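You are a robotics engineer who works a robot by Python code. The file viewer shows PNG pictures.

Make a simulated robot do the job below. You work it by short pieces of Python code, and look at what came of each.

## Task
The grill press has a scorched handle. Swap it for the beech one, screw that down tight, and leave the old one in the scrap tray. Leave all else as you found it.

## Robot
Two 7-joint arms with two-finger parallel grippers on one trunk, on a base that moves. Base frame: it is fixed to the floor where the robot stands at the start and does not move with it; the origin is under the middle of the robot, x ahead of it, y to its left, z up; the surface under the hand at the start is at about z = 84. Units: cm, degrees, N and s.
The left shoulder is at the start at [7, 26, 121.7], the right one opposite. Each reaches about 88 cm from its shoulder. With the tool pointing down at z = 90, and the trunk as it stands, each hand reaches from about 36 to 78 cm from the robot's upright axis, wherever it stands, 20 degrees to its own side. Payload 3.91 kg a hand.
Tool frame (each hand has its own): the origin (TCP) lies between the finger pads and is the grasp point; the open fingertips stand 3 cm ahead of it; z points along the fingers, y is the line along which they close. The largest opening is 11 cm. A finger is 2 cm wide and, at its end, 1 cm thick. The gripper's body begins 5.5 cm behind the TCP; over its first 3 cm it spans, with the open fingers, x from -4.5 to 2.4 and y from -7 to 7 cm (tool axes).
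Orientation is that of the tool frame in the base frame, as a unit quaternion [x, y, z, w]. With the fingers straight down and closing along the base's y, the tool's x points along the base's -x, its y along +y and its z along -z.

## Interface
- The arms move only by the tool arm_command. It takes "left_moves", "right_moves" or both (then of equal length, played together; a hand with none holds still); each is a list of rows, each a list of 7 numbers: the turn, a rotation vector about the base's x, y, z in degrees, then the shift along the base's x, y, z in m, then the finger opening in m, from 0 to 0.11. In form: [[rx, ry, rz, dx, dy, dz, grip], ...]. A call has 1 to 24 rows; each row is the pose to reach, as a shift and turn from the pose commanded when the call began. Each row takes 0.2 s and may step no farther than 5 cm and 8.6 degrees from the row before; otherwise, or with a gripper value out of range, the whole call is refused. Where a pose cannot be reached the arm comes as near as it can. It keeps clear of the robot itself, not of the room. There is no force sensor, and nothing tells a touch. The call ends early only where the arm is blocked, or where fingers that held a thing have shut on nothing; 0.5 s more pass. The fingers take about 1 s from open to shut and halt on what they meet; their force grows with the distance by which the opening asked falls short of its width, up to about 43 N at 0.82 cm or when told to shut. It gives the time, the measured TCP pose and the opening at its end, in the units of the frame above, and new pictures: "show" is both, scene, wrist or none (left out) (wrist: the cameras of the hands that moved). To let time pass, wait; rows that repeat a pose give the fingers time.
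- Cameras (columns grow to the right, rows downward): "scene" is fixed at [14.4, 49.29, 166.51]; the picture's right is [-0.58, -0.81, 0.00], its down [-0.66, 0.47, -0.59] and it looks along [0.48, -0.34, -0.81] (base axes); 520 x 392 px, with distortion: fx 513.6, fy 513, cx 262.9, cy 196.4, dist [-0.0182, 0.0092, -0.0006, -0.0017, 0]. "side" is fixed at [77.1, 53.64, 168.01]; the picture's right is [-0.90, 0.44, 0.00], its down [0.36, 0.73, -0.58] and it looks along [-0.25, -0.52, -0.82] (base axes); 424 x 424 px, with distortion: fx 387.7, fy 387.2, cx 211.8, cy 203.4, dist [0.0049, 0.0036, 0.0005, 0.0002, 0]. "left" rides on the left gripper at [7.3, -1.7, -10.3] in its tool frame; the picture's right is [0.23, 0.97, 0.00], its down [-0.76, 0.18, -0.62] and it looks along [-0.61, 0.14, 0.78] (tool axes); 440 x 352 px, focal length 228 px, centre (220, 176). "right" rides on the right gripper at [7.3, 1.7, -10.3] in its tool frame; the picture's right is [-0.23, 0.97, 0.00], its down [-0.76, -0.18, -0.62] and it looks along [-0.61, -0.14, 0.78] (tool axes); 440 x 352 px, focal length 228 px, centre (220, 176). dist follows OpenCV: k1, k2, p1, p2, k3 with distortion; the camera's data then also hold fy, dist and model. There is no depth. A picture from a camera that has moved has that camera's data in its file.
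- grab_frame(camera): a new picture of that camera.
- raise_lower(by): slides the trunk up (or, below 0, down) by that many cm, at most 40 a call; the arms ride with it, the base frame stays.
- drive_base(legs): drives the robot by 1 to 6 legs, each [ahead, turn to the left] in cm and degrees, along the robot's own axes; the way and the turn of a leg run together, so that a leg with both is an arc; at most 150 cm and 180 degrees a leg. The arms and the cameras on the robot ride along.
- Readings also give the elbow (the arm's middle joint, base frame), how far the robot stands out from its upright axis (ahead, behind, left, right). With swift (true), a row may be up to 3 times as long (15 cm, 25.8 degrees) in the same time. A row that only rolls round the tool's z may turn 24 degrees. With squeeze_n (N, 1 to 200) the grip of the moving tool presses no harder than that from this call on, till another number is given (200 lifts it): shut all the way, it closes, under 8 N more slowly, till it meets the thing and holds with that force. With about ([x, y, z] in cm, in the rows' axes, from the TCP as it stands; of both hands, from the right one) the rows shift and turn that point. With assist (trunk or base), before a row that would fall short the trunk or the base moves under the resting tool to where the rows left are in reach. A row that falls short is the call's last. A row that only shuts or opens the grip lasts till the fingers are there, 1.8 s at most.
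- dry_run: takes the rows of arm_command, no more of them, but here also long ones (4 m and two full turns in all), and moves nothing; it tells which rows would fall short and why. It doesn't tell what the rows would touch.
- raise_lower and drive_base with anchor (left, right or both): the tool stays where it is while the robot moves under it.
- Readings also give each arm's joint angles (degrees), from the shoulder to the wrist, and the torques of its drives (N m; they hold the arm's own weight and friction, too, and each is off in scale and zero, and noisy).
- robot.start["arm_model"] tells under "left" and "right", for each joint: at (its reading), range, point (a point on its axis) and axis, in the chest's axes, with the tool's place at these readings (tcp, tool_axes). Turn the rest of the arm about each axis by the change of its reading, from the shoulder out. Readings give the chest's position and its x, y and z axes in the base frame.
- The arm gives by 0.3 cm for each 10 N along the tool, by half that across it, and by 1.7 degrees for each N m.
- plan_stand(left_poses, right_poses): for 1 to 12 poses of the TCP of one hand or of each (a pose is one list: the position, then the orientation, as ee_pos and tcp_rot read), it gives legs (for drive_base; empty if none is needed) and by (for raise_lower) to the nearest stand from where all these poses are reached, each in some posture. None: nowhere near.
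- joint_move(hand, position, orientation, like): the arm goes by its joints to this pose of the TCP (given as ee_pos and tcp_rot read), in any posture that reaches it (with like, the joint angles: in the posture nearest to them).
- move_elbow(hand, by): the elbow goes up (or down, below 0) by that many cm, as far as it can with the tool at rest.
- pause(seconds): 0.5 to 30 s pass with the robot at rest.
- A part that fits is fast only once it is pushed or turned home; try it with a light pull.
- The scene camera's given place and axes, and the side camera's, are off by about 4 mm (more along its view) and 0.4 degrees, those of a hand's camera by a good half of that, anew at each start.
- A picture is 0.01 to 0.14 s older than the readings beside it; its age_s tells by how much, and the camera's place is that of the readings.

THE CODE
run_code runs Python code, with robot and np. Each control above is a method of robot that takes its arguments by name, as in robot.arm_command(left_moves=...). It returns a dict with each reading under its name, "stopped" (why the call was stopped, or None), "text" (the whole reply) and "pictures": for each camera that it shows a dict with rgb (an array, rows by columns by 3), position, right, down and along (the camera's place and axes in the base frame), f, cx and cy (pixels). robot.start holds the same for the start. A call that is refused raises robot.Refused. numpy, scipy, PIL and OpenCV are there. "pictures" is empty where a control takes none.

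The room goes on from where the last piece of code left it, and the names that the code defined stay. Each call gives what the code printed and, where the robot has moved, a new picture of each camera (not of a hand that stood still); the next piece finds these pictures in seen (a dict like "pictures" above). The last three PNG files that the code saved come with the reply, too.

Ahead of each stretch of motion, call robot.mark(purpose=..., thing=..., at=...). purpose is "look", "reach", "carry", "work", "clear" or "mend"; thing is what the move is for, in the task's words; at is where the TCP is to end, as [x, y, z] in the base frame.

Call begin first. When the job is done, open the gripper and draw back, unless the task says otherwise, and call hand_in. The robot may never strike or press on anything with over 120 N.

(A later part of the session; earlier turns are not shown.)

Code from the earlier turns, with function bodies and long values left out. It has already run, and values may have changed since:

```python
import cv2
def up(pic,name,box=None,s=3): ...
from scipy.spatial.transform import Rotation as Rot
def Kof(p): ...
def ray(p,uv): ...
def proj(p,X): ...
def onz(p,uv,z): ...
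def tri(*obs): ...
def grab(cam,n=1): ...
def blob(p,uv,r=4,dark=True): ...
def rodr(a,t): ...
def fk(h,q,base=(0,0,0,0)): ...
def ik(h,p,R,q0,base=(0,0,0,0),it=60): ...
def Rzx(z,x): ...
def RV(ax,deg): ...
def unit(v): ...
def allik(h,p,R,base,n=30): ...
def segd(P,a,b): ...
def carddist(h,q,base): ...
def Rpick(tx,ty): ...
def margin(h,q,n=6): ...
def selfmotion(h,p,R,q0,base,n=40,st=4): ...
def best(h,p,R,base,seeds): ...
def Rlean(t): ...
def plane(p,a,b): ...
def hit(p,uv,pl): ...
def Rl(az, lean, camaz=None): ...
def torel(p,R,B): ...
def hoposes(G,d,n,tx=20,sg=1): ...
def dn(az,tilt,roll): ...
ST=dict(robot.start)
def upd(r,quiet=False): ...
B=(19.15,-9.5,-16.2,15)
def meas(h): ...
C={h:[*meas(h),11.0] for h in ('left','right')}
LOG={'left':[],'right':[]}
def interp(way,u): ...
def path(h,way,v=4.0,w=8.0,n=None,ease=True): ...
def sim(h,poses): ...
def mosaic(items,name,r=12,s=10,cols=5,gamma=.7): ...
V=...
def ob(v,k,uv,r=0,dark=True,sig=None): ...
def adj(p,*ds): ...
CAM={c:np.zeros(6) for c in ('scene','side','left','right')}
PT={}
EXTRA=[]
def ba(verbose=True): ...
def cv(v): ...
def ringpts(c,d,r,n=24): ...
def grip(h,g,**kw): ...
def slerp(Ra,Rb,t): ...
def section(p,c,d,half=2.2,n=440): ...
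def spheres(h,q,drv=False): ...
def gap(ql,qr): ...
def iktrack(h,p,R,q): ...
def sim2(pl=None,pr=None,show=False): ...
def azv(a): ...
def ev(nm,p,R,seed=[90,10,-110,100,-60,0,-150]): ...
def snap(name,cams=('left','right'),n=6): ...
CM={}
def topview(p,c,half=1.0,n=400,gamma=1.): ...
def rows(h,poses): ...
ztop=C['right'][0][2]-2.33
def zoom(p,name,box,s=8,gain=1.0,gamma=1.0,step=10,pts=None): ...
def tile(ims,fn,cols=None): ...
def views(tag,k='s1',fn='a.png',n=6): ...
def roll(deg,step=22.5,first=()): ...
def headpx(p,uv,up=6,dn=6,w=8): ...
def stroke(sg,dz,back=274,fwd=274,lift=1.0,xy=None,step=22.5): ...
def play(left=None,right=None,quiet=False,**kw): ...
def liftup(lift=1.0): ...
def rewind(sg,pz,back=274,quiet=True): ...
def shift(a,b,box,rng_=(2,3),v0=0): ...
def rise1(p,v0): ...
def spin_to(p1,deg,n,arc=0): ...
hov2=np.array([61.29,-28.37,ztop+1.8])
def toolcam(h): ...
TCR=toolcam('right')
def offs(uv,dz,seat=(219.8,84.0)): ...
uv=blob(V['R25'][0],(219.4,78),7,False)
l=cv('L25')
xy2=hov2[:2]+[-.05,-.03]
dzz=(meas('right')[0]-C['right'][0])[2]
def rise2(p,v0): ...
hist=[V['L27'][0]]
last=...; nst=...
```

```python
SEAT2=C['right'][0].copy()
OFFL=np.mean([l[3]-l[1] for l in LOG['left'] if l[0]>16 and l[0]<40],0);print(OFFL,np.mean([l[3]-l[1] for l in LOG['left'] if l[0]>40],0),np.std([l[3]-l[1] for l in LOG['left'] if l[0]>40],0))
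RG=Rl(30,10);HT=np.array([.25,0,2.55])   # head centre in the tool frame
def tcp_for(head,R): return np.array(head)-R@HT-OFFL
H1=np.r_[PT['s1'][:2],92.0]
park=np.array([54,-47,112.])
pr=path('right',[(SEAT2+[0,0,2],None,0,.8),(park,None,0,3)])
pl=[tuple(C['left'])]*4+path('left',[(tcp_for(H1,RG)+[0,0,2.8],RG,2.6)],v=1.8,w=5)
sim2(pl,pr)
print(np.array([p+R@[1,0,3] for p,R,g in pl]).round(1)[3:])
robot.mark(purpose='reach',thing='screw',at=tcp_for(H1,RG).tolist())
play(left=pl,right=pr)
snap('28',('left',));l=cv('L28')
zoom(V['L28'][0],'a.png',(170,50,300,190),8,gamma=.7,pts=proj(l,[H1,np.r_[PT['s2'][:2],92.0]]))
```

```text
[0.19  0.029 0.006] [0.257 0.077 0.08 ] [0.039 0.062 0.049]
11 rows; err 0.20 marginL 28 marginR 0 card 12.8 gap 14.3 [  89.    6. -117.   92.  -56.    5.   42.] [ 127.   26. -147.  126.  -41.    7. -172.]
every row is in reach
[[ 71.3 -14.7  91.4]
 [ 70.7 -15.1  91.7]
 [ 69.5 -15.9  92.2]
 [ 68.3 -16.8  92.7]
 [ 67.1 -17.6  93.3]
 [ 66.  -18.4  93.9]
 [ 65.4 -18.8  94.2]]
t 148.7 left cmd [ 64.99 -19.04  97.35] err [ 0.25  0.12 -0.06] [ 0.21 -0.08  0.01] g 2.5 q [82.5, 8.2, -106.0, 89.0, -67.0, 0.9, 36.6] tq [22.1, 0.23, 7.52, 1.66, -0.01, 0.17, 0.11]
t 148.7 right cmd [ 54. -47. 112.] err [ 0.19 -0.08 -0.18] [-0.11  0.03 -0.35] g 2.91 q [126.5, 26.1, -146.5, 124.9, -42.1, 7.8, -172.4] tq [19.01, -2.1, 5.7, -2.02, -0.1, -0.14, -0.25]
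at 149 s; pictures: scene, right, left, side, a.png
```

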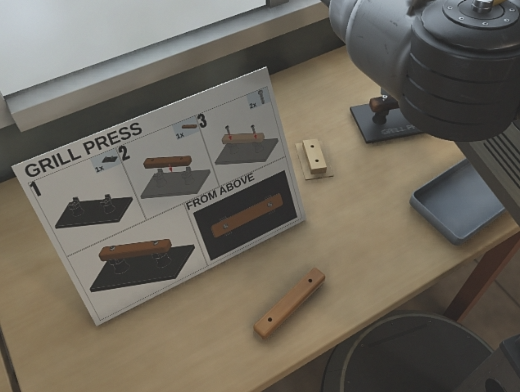

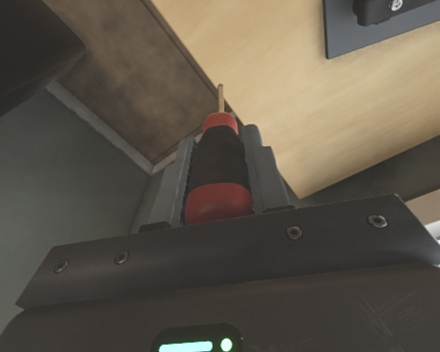

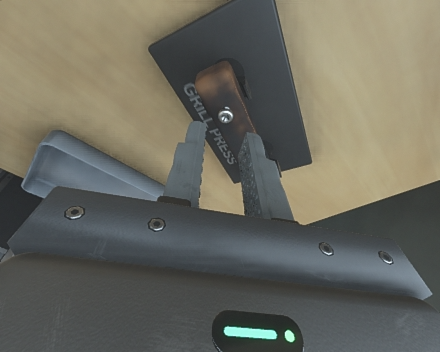

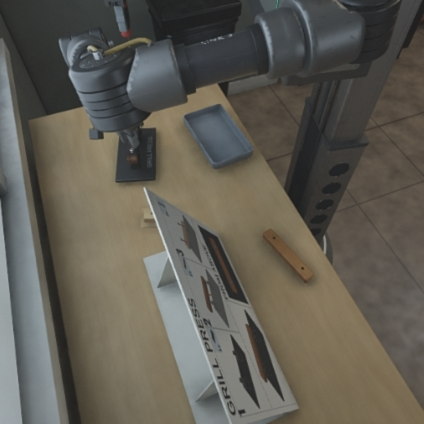

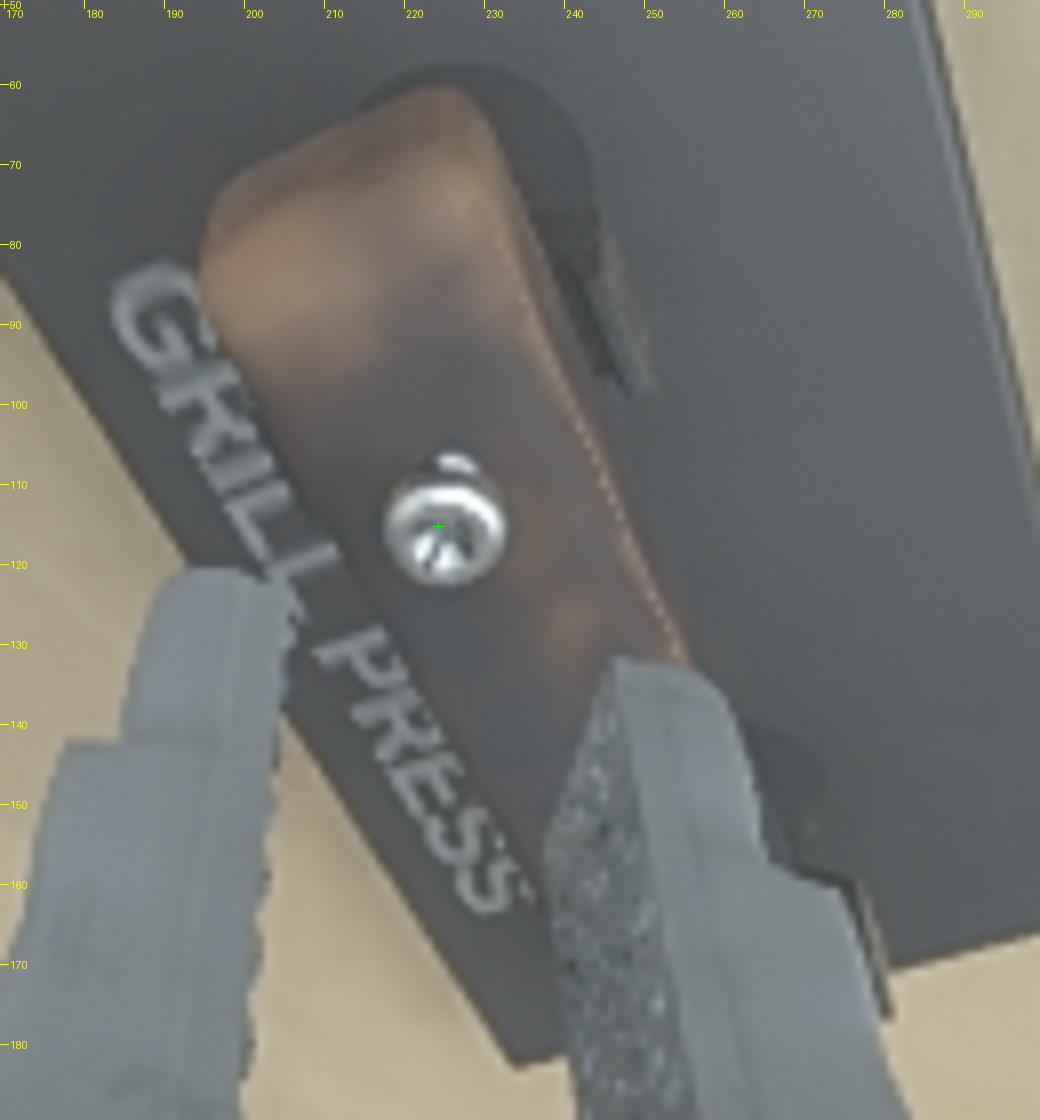

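```python
FC=[((1,-2.355,3),(188,119)),((1,2.355,3),(261.7,135.5)),((-1,2.355,3),(252.7,158)),((1,-1.25,3),(206.3,122.3)),((1,1.25,3),(246.5,131.5)),((-1,1.25,3),(237.5,155)),((1,5.5,3),(306.3,144.5)),((-1,5.5,3),(293.5,166.5)),((1,-5.5,3),(137,108)),((1,-2.15,3),(191.3,120)),((1,2.15,3),(258.6,134.5))]
TCL=toolcam('left')
for X_,uv in FC: print(X_,(proj(TCL,X_)-uv).round(1))
sv_=CAM['left'].copy();CAM['left']=np.zeros(6);TCL0=toolcam('left');CAM['left']=sv_
print(TCL0['position'],TCL['position'])
EXTRA[:]=[lambda cm,vn,pt:((proj(adj(TCL0,cm['left']),[f[0] for f in FC])-[f[1] for f in FC])/1.2).ravel(),
 lambda cm,vn,pt:np.array([np.linalg.norm(pt['s1']-pt['s2'])-10,np.linalg.norm(pt['h1']-pt['h2'])-10,np.linalg.norm(pt['b1']-pt['b2'])-np.linalg.norm(pt['c1']-pt['c2']),pt['s1'][2]-pt['s2'][2],pt['h1'][2]-pt['h2'][2],pt['b1'][2]-pt['b2'][2],pt['c1'][2]-pt['c2'][2],pt['c1'][2]-pt['b1'][2]])/.015]
ob('R25','s2',(219.47,77.95),0,0,.2);ob('R17','s2',(129,43),9,False);ob('R19','s2',(164,139),6,False,.5);ob('R24','s2',(167,132),6,False,.5)
for v in ('R17','R25'):
    for k in ('c1','c2'): print(v,k,ob(v,k,proj(cv(v),PT[k]),6))
ob('R25','u1',(291.5,113),7,False);ob('L28','u1',(225.2,115.6),0,0,.4);ob('L24','u1',(207.1,170.3),0,0,.4);ob('R27','u1',(301.5,7.5),0,0,.8)
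ba();TCL=toolcam('left')
print([ (proj(TCL,X_)-uv).round(1).tolist() for X_,uv in FC])
```

```text
(1, -2.355, 3) [ 3.2 -3. ]
(1, 2.355, 3) [-0.4 -4.2]
(-1, 2.355, 3) [-0.9 -2.3]
(1, -1.25, 3) [ 1.9 -2.6]
(1, 1.25, 3) [-1.1 -3.7]
(-1, 1.25, 3) [-0.4 -2.3]
(1, 5.5, 3) [-1.6 -3.8]
(-1, 5.5, 3) [-1.2 -2.7]
(1, -5.5, 3) [ 3.5 -3. ]
(1, -2.15, 3) [ 3.1 -3.3]
(1, 2.15, 3) [-0.2 -3.9]
[  7.213  -1.861 -10.397] [  7.347  -2.006 -10.674]
R17 c1 [349.89   90.523]
R17 c2 [374.514  61.742]
R25 c1 [393.989 111.462]
R25 c2 [418.564  87.637]
scene [ 0.26 -0.03  0.38  0.    0.2   0.08] [0.26 0.25 0.24 0.14 0.15 0.15]
side [ 0.11  0.18 -0.35 -0.24  0.02  0.  ] [0.25 0.25 0.19 0.14 0.14 0.14]
left [-0.07 -0.24 -0.08 -0.3   0.09  0.01] [0.04 0.05 0.07 0.12 0.1  0.11]
right [-0.   -0.21 -0.02  0.02  0.07  0.11] [0.07 0.09 0.09 0.11 0.11 0.1 ]
b1 [67.89 -1.3  86.01] [0.05 0.05 0.07]
b2 [64.28  0.4  86.01] [0.05 0.05 0.07]
c1 [66.83 -1.52 86.01] [0.04 0.05 0.07]
c2 [63.21  0.18 86.01] [0.04 0.05 0.07]
cf [73.3   8.42 84.04] [0.06 0.08 0.1 ]
ct [ 69.05   8.86 110.4 ] [0.18 0.23 0.29]
dh [82.76 13.3  86.96] [0.09 0.14 0.13]
dt [86.2  -5.32 84.39] [0.15 0.15 0.23]
fl [ 71.85 -16.57  85.06] [0.1  0.08 0.16]
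fr [ 64.41 -34.9   85.01] [0.12 0.08 0.17]
h1 [42.83 18.37 86.02] [0.08 0.07 0.12]
h2 [41.12 28.22 86.02] [0.09 0.08 0.12]
nk [73.06 -4.81 85.1 ] [0.07 0.08 0.17]
nl [ 61.88 -12.49  85.  ] [0.11 0.12 0.2 ]
nr [ 54.5  -30.91  84.91] [0.09 0.08 0.17]
s1 [ 65.05 -19.07  91.35] [0.04 0.04 0.07]
s2 [ 61.32 -28.34  91.35] [0.04 0.04 0.07]
t16 [ 64.98 -19.12  93.8 ] [0.06 0.05 0.08]
u1 [ 65.13 -19.1   91.78] [0.05 0.04 0.08]
cost 29.33178409984221
[[2.0, -0.1], [-0.3, -1.3], [-0.9, 0.8], [1.1, 0.3], [-1.2, -0.7], [-0.7, 0.8], [-0.8, -0.8], [-0.6, 0.3], [1.4, -0.1], [2.0, -0.4], [-0.2, -0.9]]
at 149 s; pictures: none, as the robot has not moved
```

```python
def toolpose(v):
    p=cv(v);T=toolcam(V[v][1]);M=np.stack([p[k] for k in('right','down','along')],1);Mt=np.stack([T[k] for k in('right','down','along')],1)
    R=Rot.from_matrix(M@np.linalg.inv(Mt)).as_matrix();return p['position']-R@T['position'],R
pt_,Rt_=toolpose('L28');OFFL=pt_-C['left'][0];print(OFFL)
H1=PT['u1'].copy();g1=tcp_for(H1,RG)+[0,0,.03]
play(left=path('left',[(g1,RG,2.2)],v=1.0))
snap('29',('left',));l=cv('L29')
zoom(V['L29'][0],'a.png',(185,95,275,185),11,gamma=.7,pts=[proj(l,H1),proj(TCL,HT)])
```

```text
[ 0.334  0.042 -0.177]
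t 149.9 left cmd [ 64.97 -19.05  94.54] err [ 0.18  0.12 -0.05] [ 0.31 -0.06 -0.14] g 2.24 q [79.6, 7.5, -107.5, 85.8, -65.0, -0.6, 34.1] tq [21.85, -0.27, 7.65, 1.98, 0.0, 0.07, 0.14]
at 150 s; pictures: scene, left, side, a.png
```

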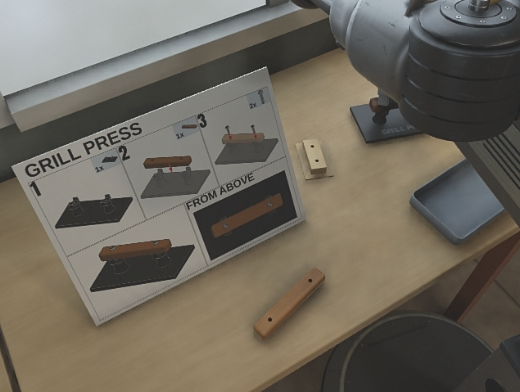

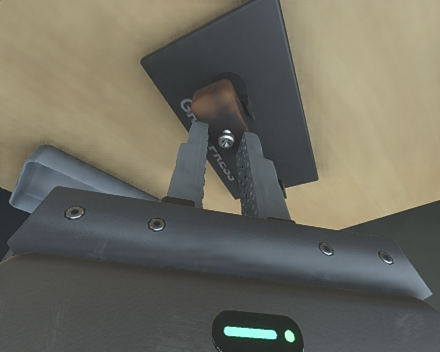

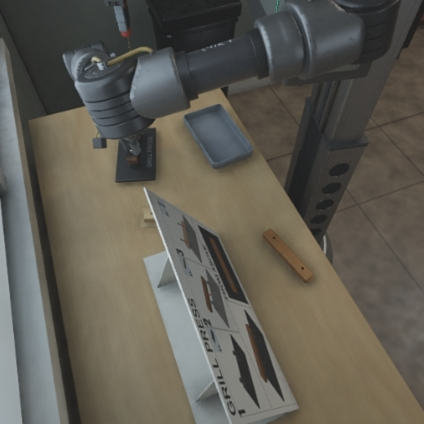

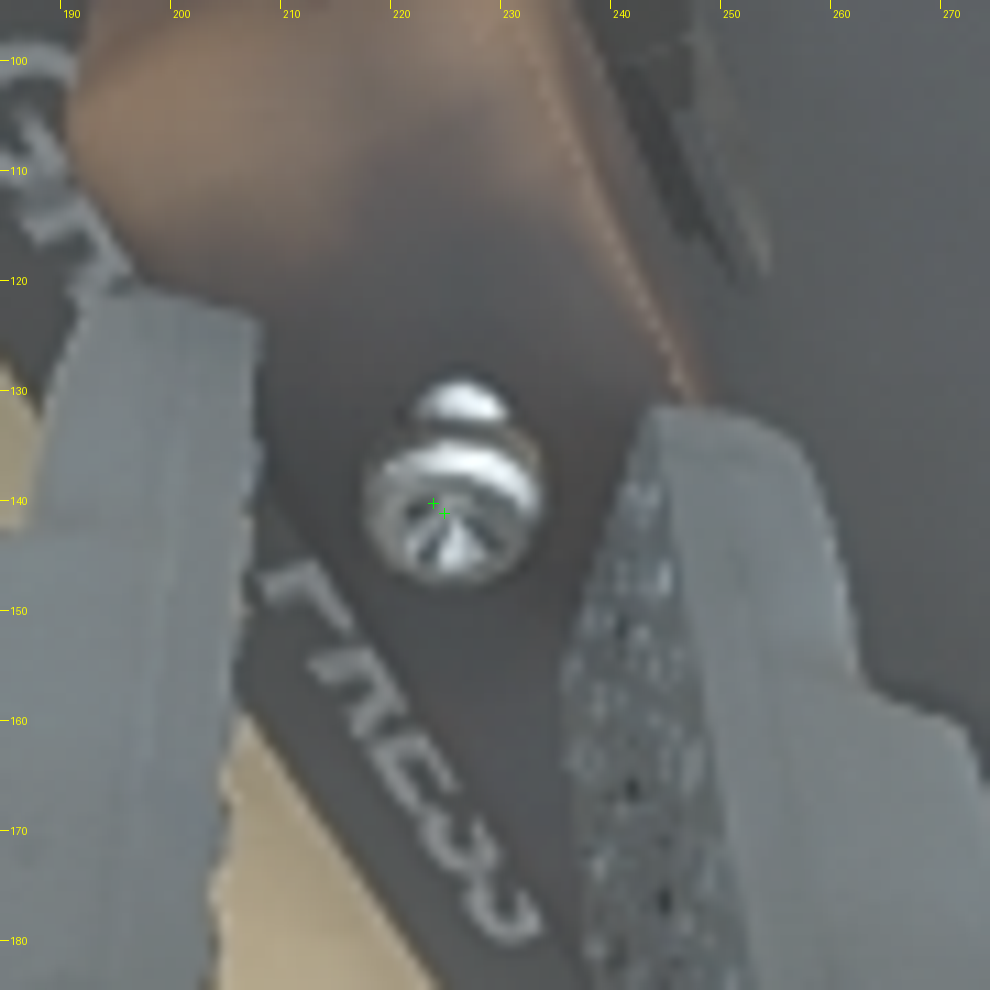

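```python
g1=g1+RG[:,1]*.09
play(left=[(g1,RG,1.7),(g1,RG,0)],squeeze_n=12)
snap('30',('left',))
robot.mark(purpose='carry',thing='screw',at=(g1+[0,0,4.5]).tolist())
play(left=path('left',[(g1+[0,0,.6],RG,0)],v=.3))
snap('31',('left',))
tile([zoom(V[v][0],None,(185,95,275,185),8,gamma=.7) for v in('L30','L31')],'a.png')
```

```text
t 151.3 left cmd [ 65.01 -19.13  94.54] err [ 0.22  0.14 -0.03] [ 0.31 -0.06 -0.14] g 1.0 q [79.6, 7.3, -107.5, 85.6, -65.1, -0.5, 34.1] tq [21.34, 0.69, 7.92, 2.78, -0.1, 0.16, 0.11]
t 152.3 left cmd [ 65.01 -19.13  95.14] err [ 0.18  0.07 -0.1 ] [ 0.32 -0.05  0.  ] g 0.97 q [80.2, 7.4, -107.0, 86.1, -65.6, -0.2, 34.6] tq [22.81, -0.02, 8.03, 2.48, -0.06, 0.25, 0.12]
at 152 s; pictures: scene, left, side, a.png
```

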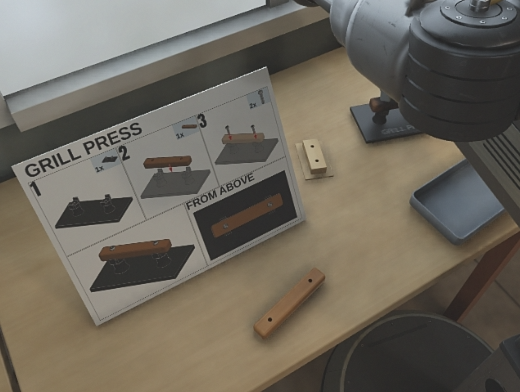

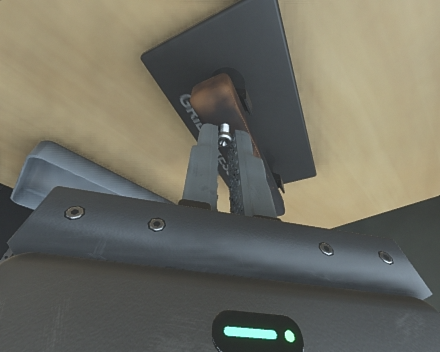

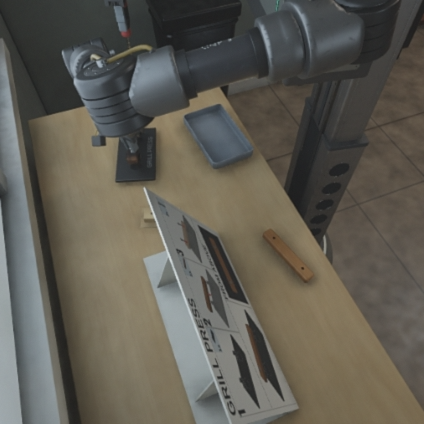

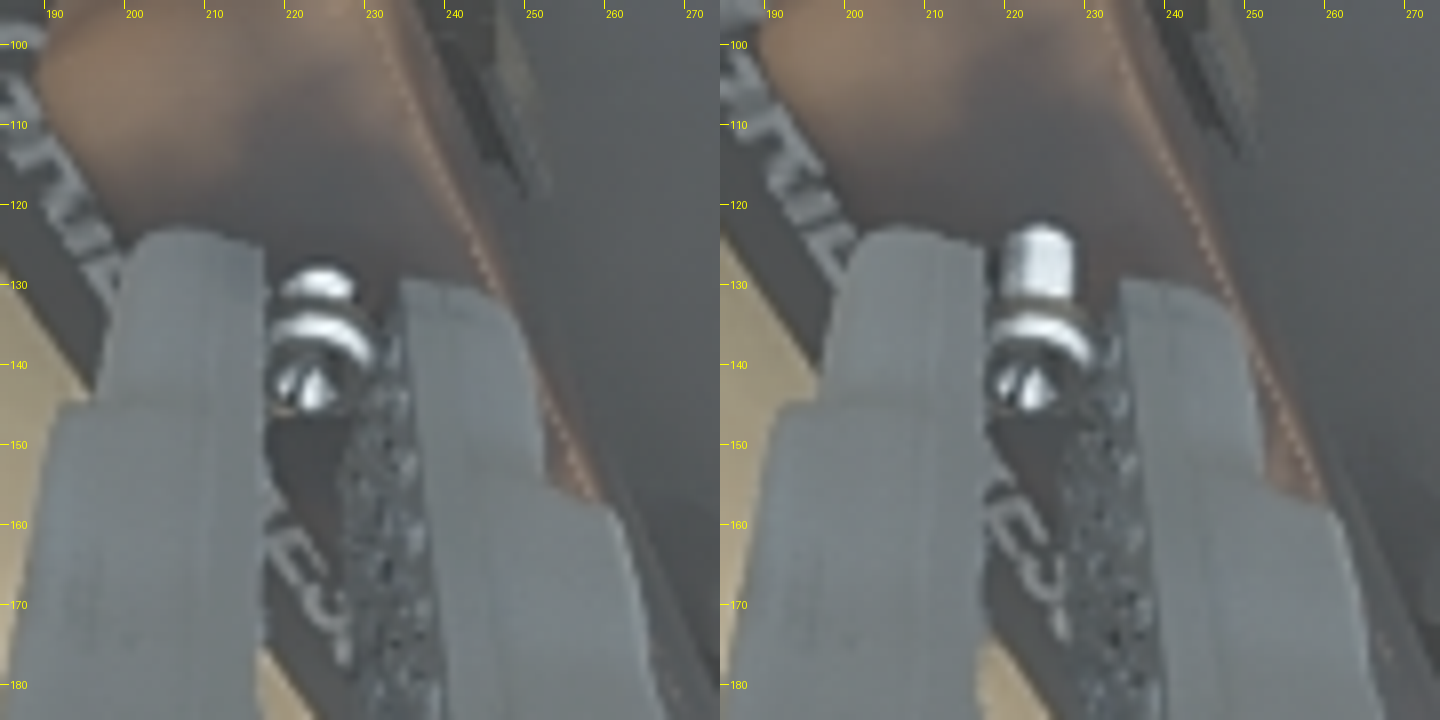

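```python
play(left=path('left',[(g1+[0,0,4.4],RG,0)],v=.9))
snap('32',('left',));D32=grab('side',8);S32=grab('scene',8)
tile([zoom(V['L32'][0],None,(195,80,265,150),11,gamma=.7),zoom(D32,None,(110,115,155,170),14,gamma=.7)],'a.png')
```

```text
t 153.8 left cmd [ 65.01 -19.13  98.94] err [ 0.16  0.01 -0.06] [ 0.31 -0.06 -0.14] g 0.97 q [83.6, 8.3, -104.4, 90.0, -68.7, 1.7, 37.6] tq [21.97, 0.61, 7.69, 1.89, -0.06, 0.23, 0.1]
at 154 s; pictures: scene, left, side, a.png
```

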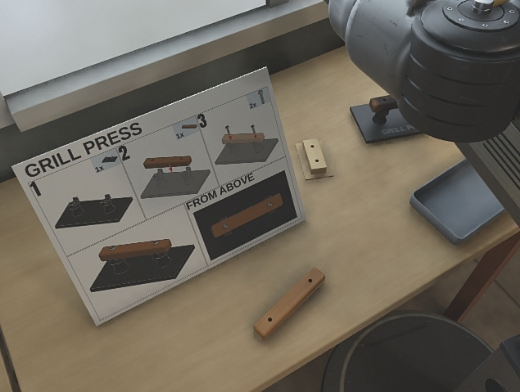

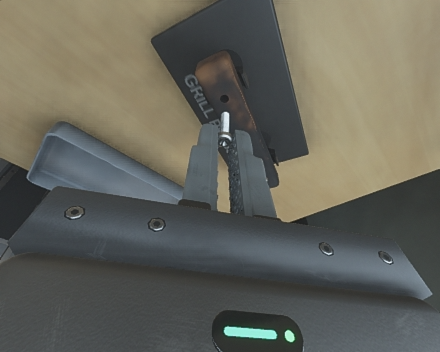

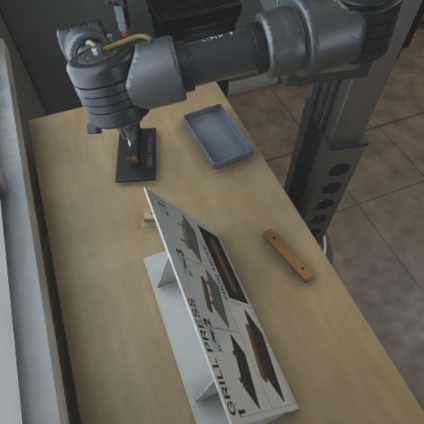

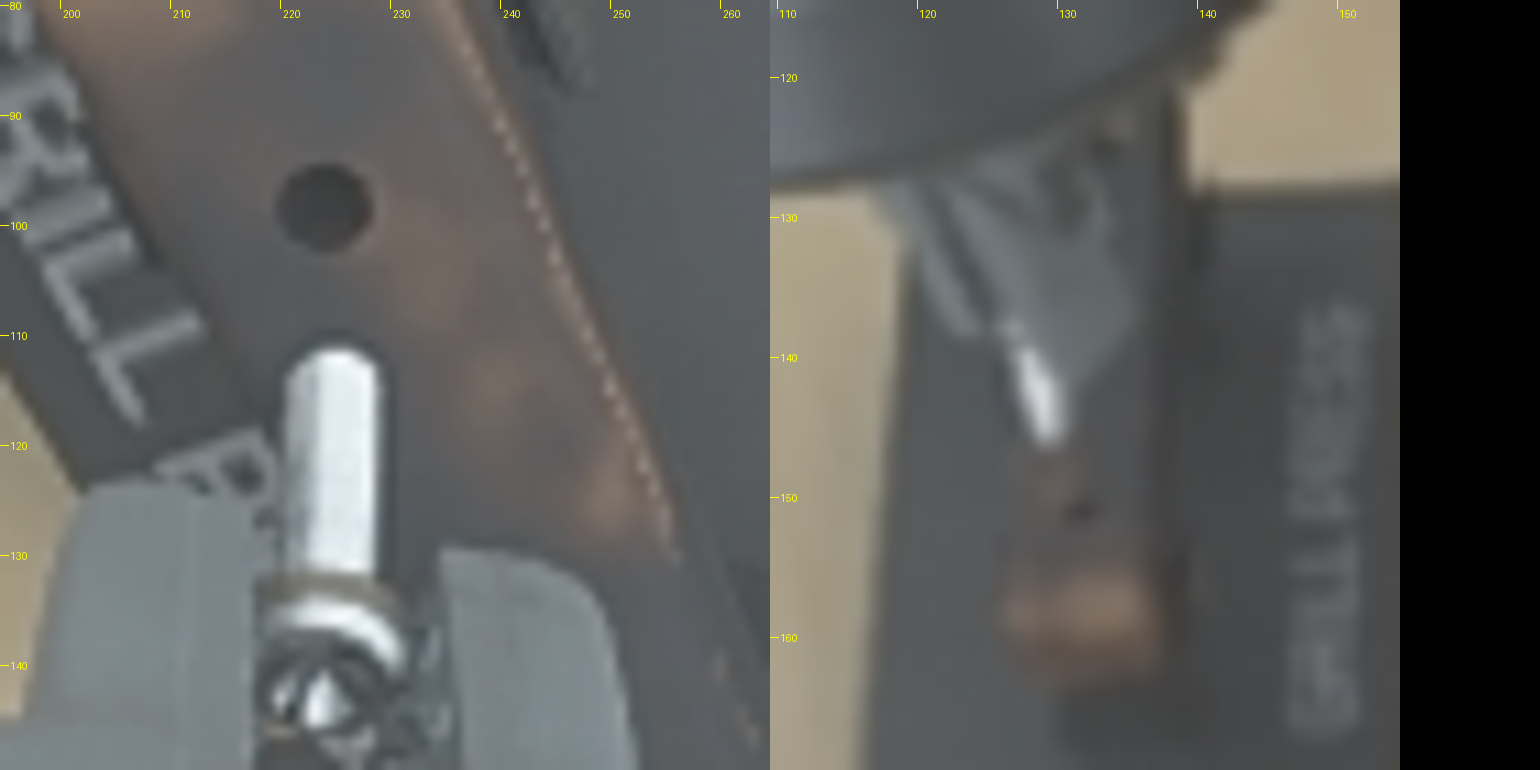

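```python
ob('L29','u1',(225.6,140.6),0,0,.4)
print(ob('L32','o1',(224.1,98.4),7));V['D32']=(D32,'side');ob('D32','o1',(131.7,151),0,0,.4)
EXTRA.append(lambda cm,vn,pt:(pt['o1']-pt['s1']-[0,0,-.21])/[.04,.04,.04])
ba(False);TCL=toolcam('left');print(PT['o1'],PT['u1'],PT['c1'],PT['c2'],CAM['left'])
pt_,Rt_=toolpose('L32');print('off',pt_-C['left'][0],np.degrees(Rot.from_matrix(Rt_@RG.T).as_rotvec()))
def screw_in_tool(hpx,tpx,hz=2.55,Ls=2.68):
    h=onz(TCL,hpx,hz);o,d_=ray(TCL,tpx);b=(o-h)@d_;t=-b+np.sqrt(b*b-((o-h)@(o-h)-Ls**2));return h,o+t*d_
hT,tT=screw_in_tool((223.6,139.3),(224.8,114.3));print(hT,tT,'dir world',Rt_@unit(tT-hT),'tip-hole',pt_+Rt_@tT-PT['o1'])
print(proj(cv('D32'),pt_+Rt_@tT))
for az in (-60,-80,-100):
    for k in('c1','c2'): ev(k+str(az),PT[k]+[0,0,3.6],Rl(az,10),[85,20,-125,95,-55,5,-50])
```

```text
[224.112  98.148]
cost 30.292861725179222
[ 65.073 -19.042  91.107] [ 65.14  -19.099  91.769] [66.838 -1.51  85.998] [63.222  0.184 86.001] [-0.076 -0.239 -0.055 -0.305  0.103  0.007]
off [ 0.318  0.047 -0.124] [ 0.364  0.065 -0.066]
[ 0.316 -0.037  2.55 ] [ 0.866 -0.042  5.173] dir world [ 0.026  0.024 -0.999] tip-hole [0.189 0.011 2.463]
[129.356 144.679]
c1-60 [  83.   18. -127.   97.  -60.   -5.  -56.] card 9.2 (5.4..11.5) gap -0.4 9.5 [[1398.0, -417.0], [-5632.0, 2599.0]] 15
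c2-60 [  82.   21. -127.  105.  -61.  -11.  -50.] card 8.1 (5.2..10.4) gap 0.1 9.9 [[-14418.0, 11629.0], [-1094.0, 918.0]] 15
c1-80 [  83.   18. -126.   98.  -62.   -9.  -73.] card 9.5 (5.9..11.9) gap -1.4 8.5 [[-9681.0, 11162.0], [-400.0, 731.0]] 13
c2-80 [  82.   19. -127.  107.  -63.  -14.  -67.] card 8.6 (5.8..11.1) gap -0.6 8.9 [[-337.0, 1282.0], [-152.0, 639.0]] 13
c1-100 [  82.   17. -126.  100.  -63.  -14.  -91.] card 9.5 (6.2..12.1) gap -1.9 8.0 [[-171.0, 1802.0], [36.0, 629.0]] 11
c2-100 [  81.   19. -126.  108.  -65.  -19.  -85.] card 8.8 (6.3..11.0) gap -0.7 8.5 [[295.0, 1156.0], [143.0, 600.0]] 12
at 154 s; pictures: none, as the robot has not moved
```

```python
tT=np.array([.70,-.03,5.55]);print(proj(TCL,tT))
OFFL=np.array([.3,.05,-.1]);RB=Rl(-70,10)
def tcp_tip(tip,R): return np.array(tip)-R@tT-OFFL
hv=tcp_tip(PT['c2']+[0,0,.8],RB)
pl=path('left',[([64.3,-10,98.5],slerp(RG,RB,.5),0),(hv+[0,0,1.2],RB,0),(hv,RB,0,1)]);sim2(pl)
robot.mark(purpose='carry',thing='screw',at=(hv-[0,0,2.4]).tolist())
play(left=pl);print(carddist('left',ST['left_joint angles'],B))
snap('33',('left',));S33=grab('scene',8);l=cv('L33')
tile([zoom(V['L33'][0],None,(160,20,320,160),6,gamma=.7,pts=proj(l,[PT['c1'],PT['c2']])),zoom(S33,None,(290,115,345,185),12,gamma=.7)],'a.png')
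```

```text
[224.298 114.265]
15 rows; err 0.02 marginL 19 marginR -0 card 10.2 gap 21.0 [  85.   20. -126.  110.  -64.  -11.  -55.] [ 127.   26. -146.  125.  -42.    8. -172.]
every row is in reach
t 157.3 left cmd [62.99 -0.13 92.49] err [0.23 0.15 0.13] [-0.08  0.28  0.06] g 0.97 q [85.3, 20.6, -124.7, 109.7, -65.1, -10.1, -56.1] tq [19.76, 0.56, 5.68, 2.51, -0.36, 0.02, 0.07]
10.282386089408869
at 157 s; pictures: scene, left, side, a.png
```

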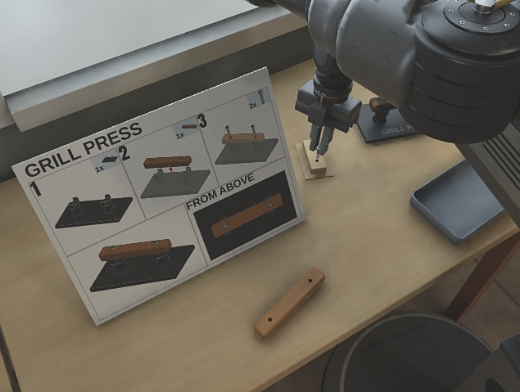

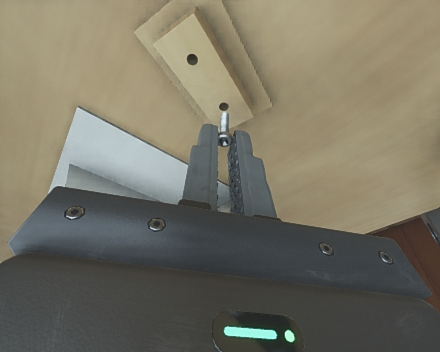

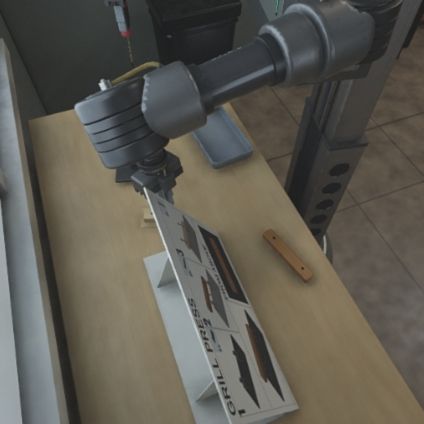

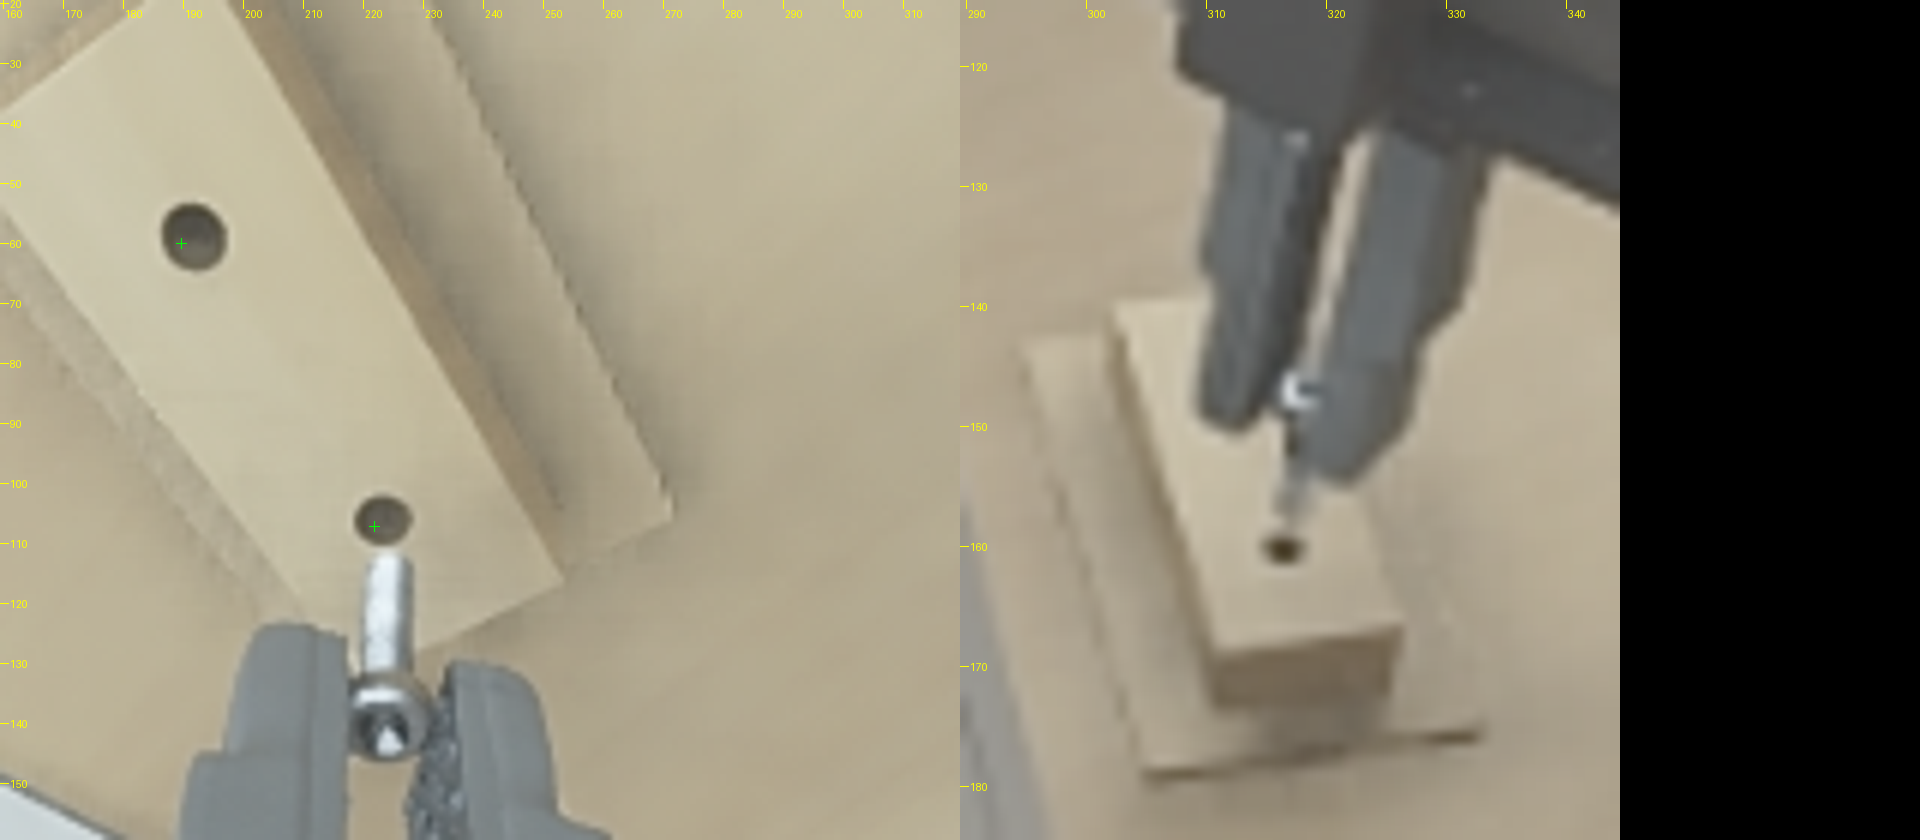

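```python
def hole(p,uv,r=8):
    g=p['rgb'].astype(float).mean(2);u,v=int(round(uv[0])),int(round(uv[1]));s=8
    w=cv2.resize(g[v-r:v+r+1,u-r:u+r+1],None,fx=s,fy=s,interpolation=cv2.INTER_CUBIC);c=w.shape[0]//2
    lo=np.median(w[c-12:c+12,c-12:c+12]);hi=np.median(np.r_[w[0],w[:,0],w[:,-1]]);m=(w<(lo+hi)/2).astype(np.uint8)
    n,lab=cv2.connectedComponents(m);yy,xx=np.nonzero(lab==lab[c,c]);return np.array([(xx.mean()+.5)/s-.5+u-r,(yy.mean()+.5)/s-.5+v-r])
def rel2(uva,uvb,dist,R):
    # two level points a known distance apart -> their places relative to the TCP (world axes)
    o,da=ray(TCL,uva);_,db=ray(TCL,uvb);o=R@o;da=R@da;db=R@db;da/=-da[2];db/=-db[2];h=dist/np.linalg.norm(da-db);return o+da*h,o+db*h
def relz(uv,z,R):
    o,da=ray(TCL,uv);o=R@o;da=R@da;return o+da*(z-o[2])/da[2]
p=V['L33'][0];u1_,u2_=hole(p,(192,59)),hole(p,(223.3,106));print(u1_,u2_,np.linalg.norm(PT['c1']-PT['c2']))
Rm=slerp(meas('left')[1],RB,.5);a,b=rel2(u1_,u2_,4.0,Rm);print('hole-tip',b-Rm@tT,'by z',relz(u2_,86.0-meas('left')[0][2],Rm)-Rm@tT)
ob('L33','c1',u1_,0,0,.15);ob('L33','c2',u2_,0,0,.15);ba(False);TCL=toolcam('left');pt_,Rt_=toolpose('L33');print('BA',PT['c2']-pt_-Rt_@tT,pt_-C['left'][0])
s_=cv('S');print(proj(s_,[PT['c2'],pt_+Rt_@tT,pt_+Rt_@hT]))
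zoom(p,'a.png',(208,95,240,150),18,gamma=1,pts=proj(TCL,[tT,hT]))
```

```text
[191.845  59.013] [223.365 106.253] 3.993209773620036
hole-tip [ 0.105  0.012 -0.993] by z [ 0.092  0.033 -1.033]
cost 32.07930896705822
BA [ 0.135 -0.033 -0.902] [ 0.159  0.064 -0.022]
[[316.733 160.391]
 [317.415 157.999]
 [319.093 147.593]]
at 157 s; pictures: a.png
```

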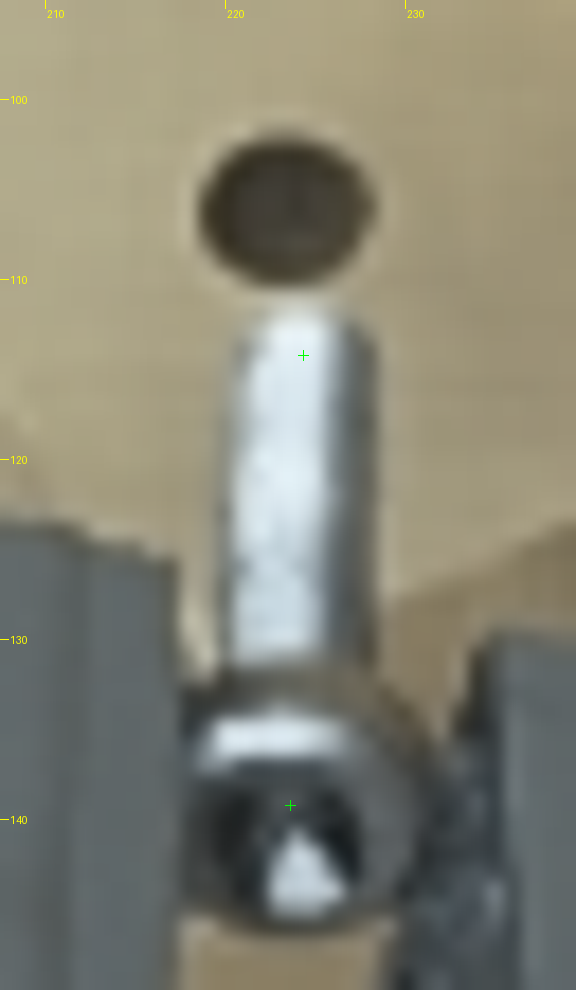

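```python
b0=hv+[.11,0,-.97]   # TCP with the tip at the block's top
play(left=path('left',[(b0+[0,0,.4],RB,0,.35),(b0-[0,0,.45],RB,0,.3)]))
snap('34',('left',));p=V['L34'][0];print(hole(p,(192,68)))
tile([zoom(V[v][0],None,(200,95,250,150),14,gamma=.9,pts=proj(TCL,[tT,hT])) for v in('L33','L34')],'a.png')
```

```text
t 158.8 left cmd [63.1  -0.13 91.07] err [ 0.28  0.05 -0.08] [-0.08  0.27  0.13] g 0.97 q [83.5, 20.2, -125.2, 107.2, -64.1, -11.0, -57.8] tq [19.15, 0.67, 5.95, 2.86, -0.47, 0.0, 0.05]
[190.869  71.24 ]
at 159 s; pictures: scene, left, side, a.png
```

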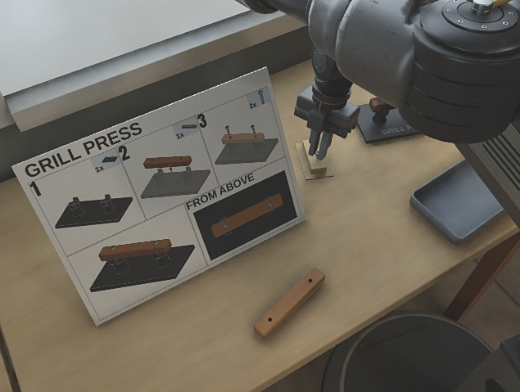

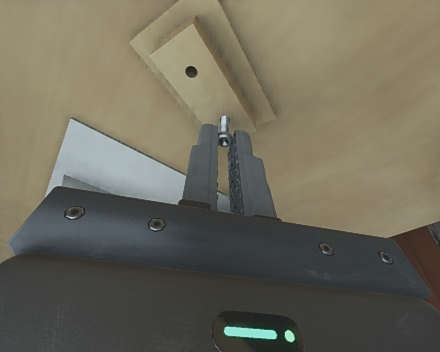

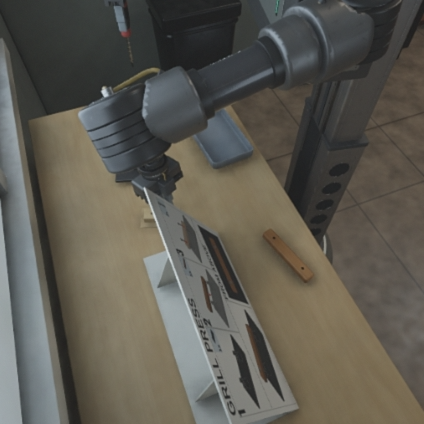

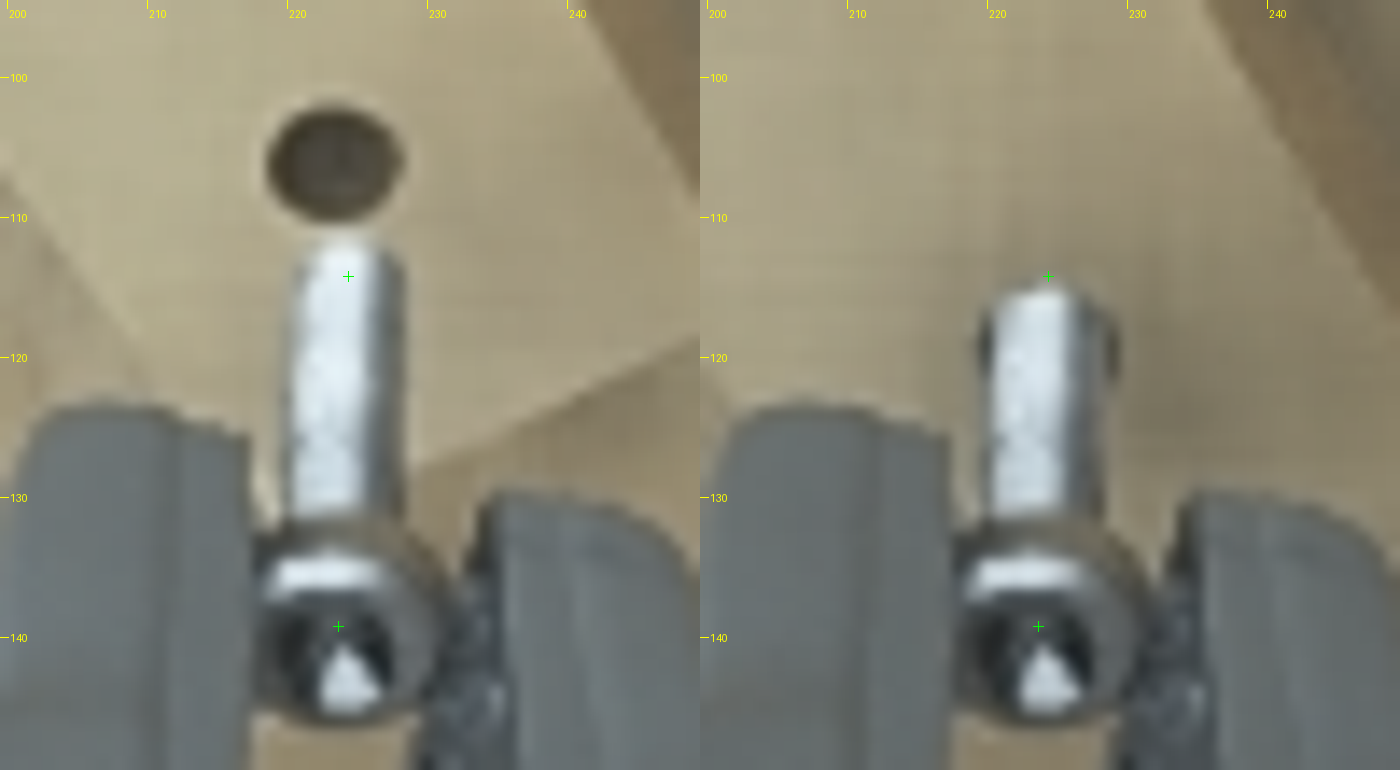

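```python
play(left=path('left',[(b0-[0,0,1.5],RB,0,.45)]))
snap('35',('left',))
robot.mark(purpose='clear',thing='screw',at=(b0+[0,0,2]).tolist())
grip('left',2.4)
snap('36',('left',))
tile([zoom(V[v][0],None,(200,105,250,160),14,gamma=.9,pts=proj(TCL,[tT,hT])) for v in('L35','L36')],'a.png')
BLK2=C['left'][0].copy()
H2=np.r_[PT['s2'][:2],PT['u1'][2]]
g2=g1+(H2-PT['u1'])
pl=path('left',[(BLK2+[0,0,2.5],RB,2.4,1.3),([63,-12,98],slerp(RB,RG,.45),2.4),(g2+[0,0,3.3],RG,2.4),(g2+[0,0,2],RG,2.4,1.3)]);sim2(pl)
```

```text
t 160.0 left cmd [63.1  -0.13 90.02] err [ 0.12  0.08 -0.01] [-0.08  0.27  0.13] g 0.97 q [82.2, 20.0, -125.5, 105.8, -63.4, -11.6, -58.8] tq [19.73, 1.2, 6.06, 2.65, -0.42, -0.04, 0.06]
t 160.6 left cmd [63.1  -0.13 90.02] err [ 0.15  0.07 -0.03] [-0.08  0.27  0.13] g 2.39 q [82.2, 20.0, -125.5, 105.7, -63.4, -11.5, -58.9] tq [19.46, 0.51, 6.28, 2.77, -0.51, 0.08, 0.06]
17 rows; err 0.01 marginL 16 marginR -0 card 9.1 gap 11.0 [  81.   -7. -107.   77.  -66.    3.   40.] [ 127.   26. -146.  125.  -42.    8. -172.]
every row is in reach
at 161 s; pictures: scene, left, side, a.png
```

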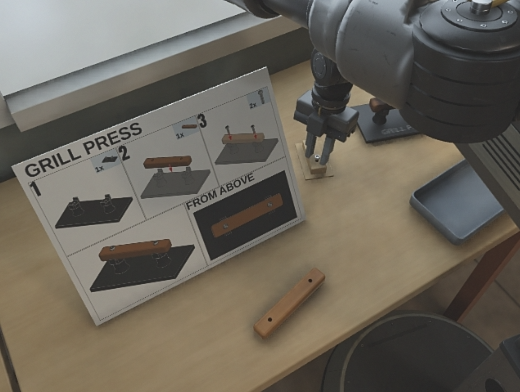

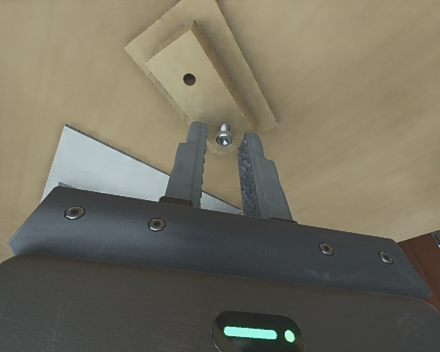

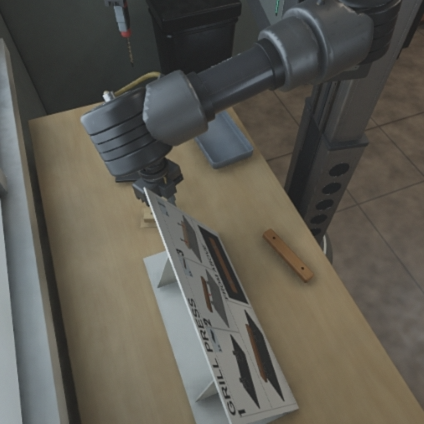

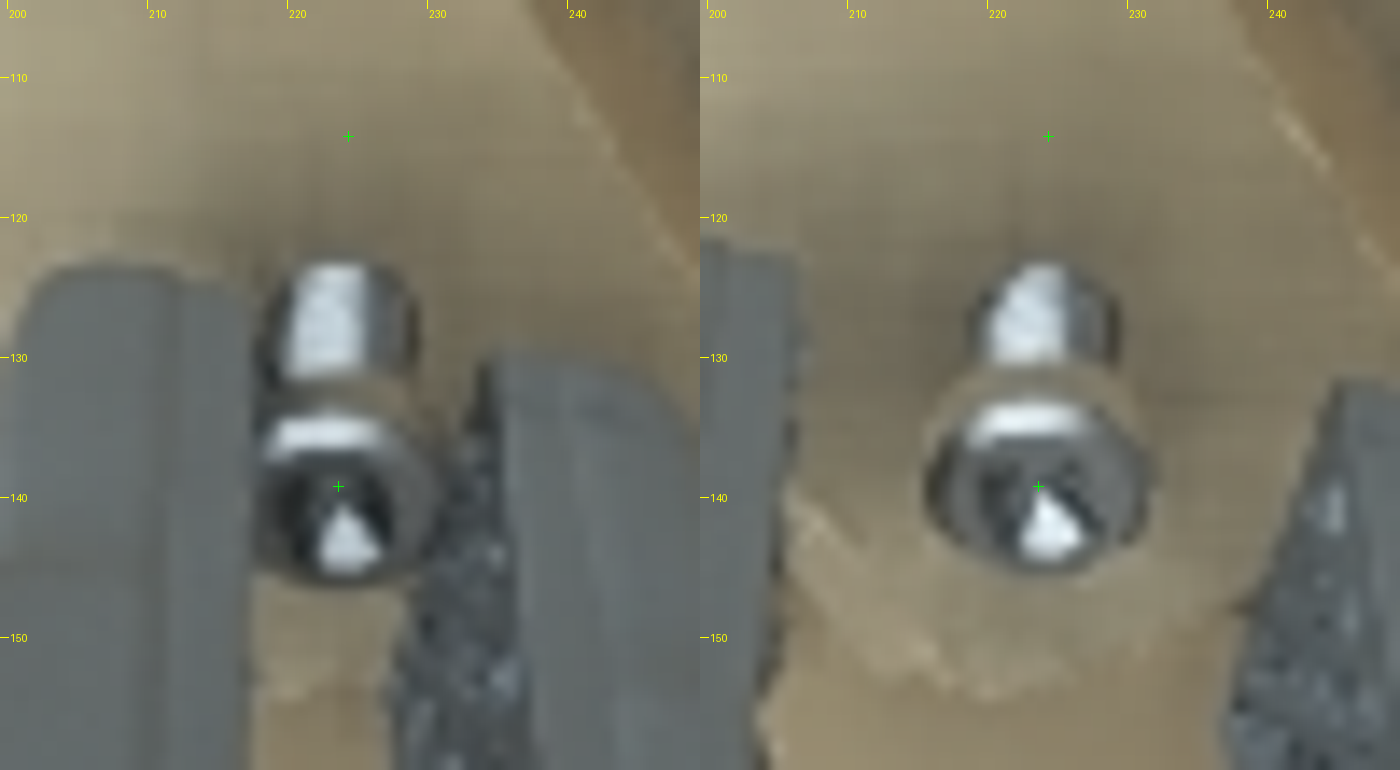

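```python
robot.mark(purpose='reach',thing='screw',at=g2.tolist())
play(left=pl)
snap('37',('left','right'));l=cv('L37')
tile([zoom(V['L37'][0],None,(190,90,260,160),11,gamma=.8,pts=[proj(l,H2),proj(TCL,hT+RG.T@[0,0,-2])]),zoom(V['R37'][0],None,(370,0,440,70),11,gamma=.8,pts=proj(cv('R37'),H2))],'a.png')
```

```text
t 164.4 left cmd [ 61.21 -28.36  96.54] err [ 0.27  0.1  -0.18] [ 0.23 -0.2  -0.12] g 2.39 q [80.1, -6.7, -105.0, 75.2, -68.1, 1.6, 38.2] tq [21.36, -0.64, 7.79, 2.31, 0.07, 0.04, 0.07]
at 164 s; pictures: scene, left, side, a.png
```

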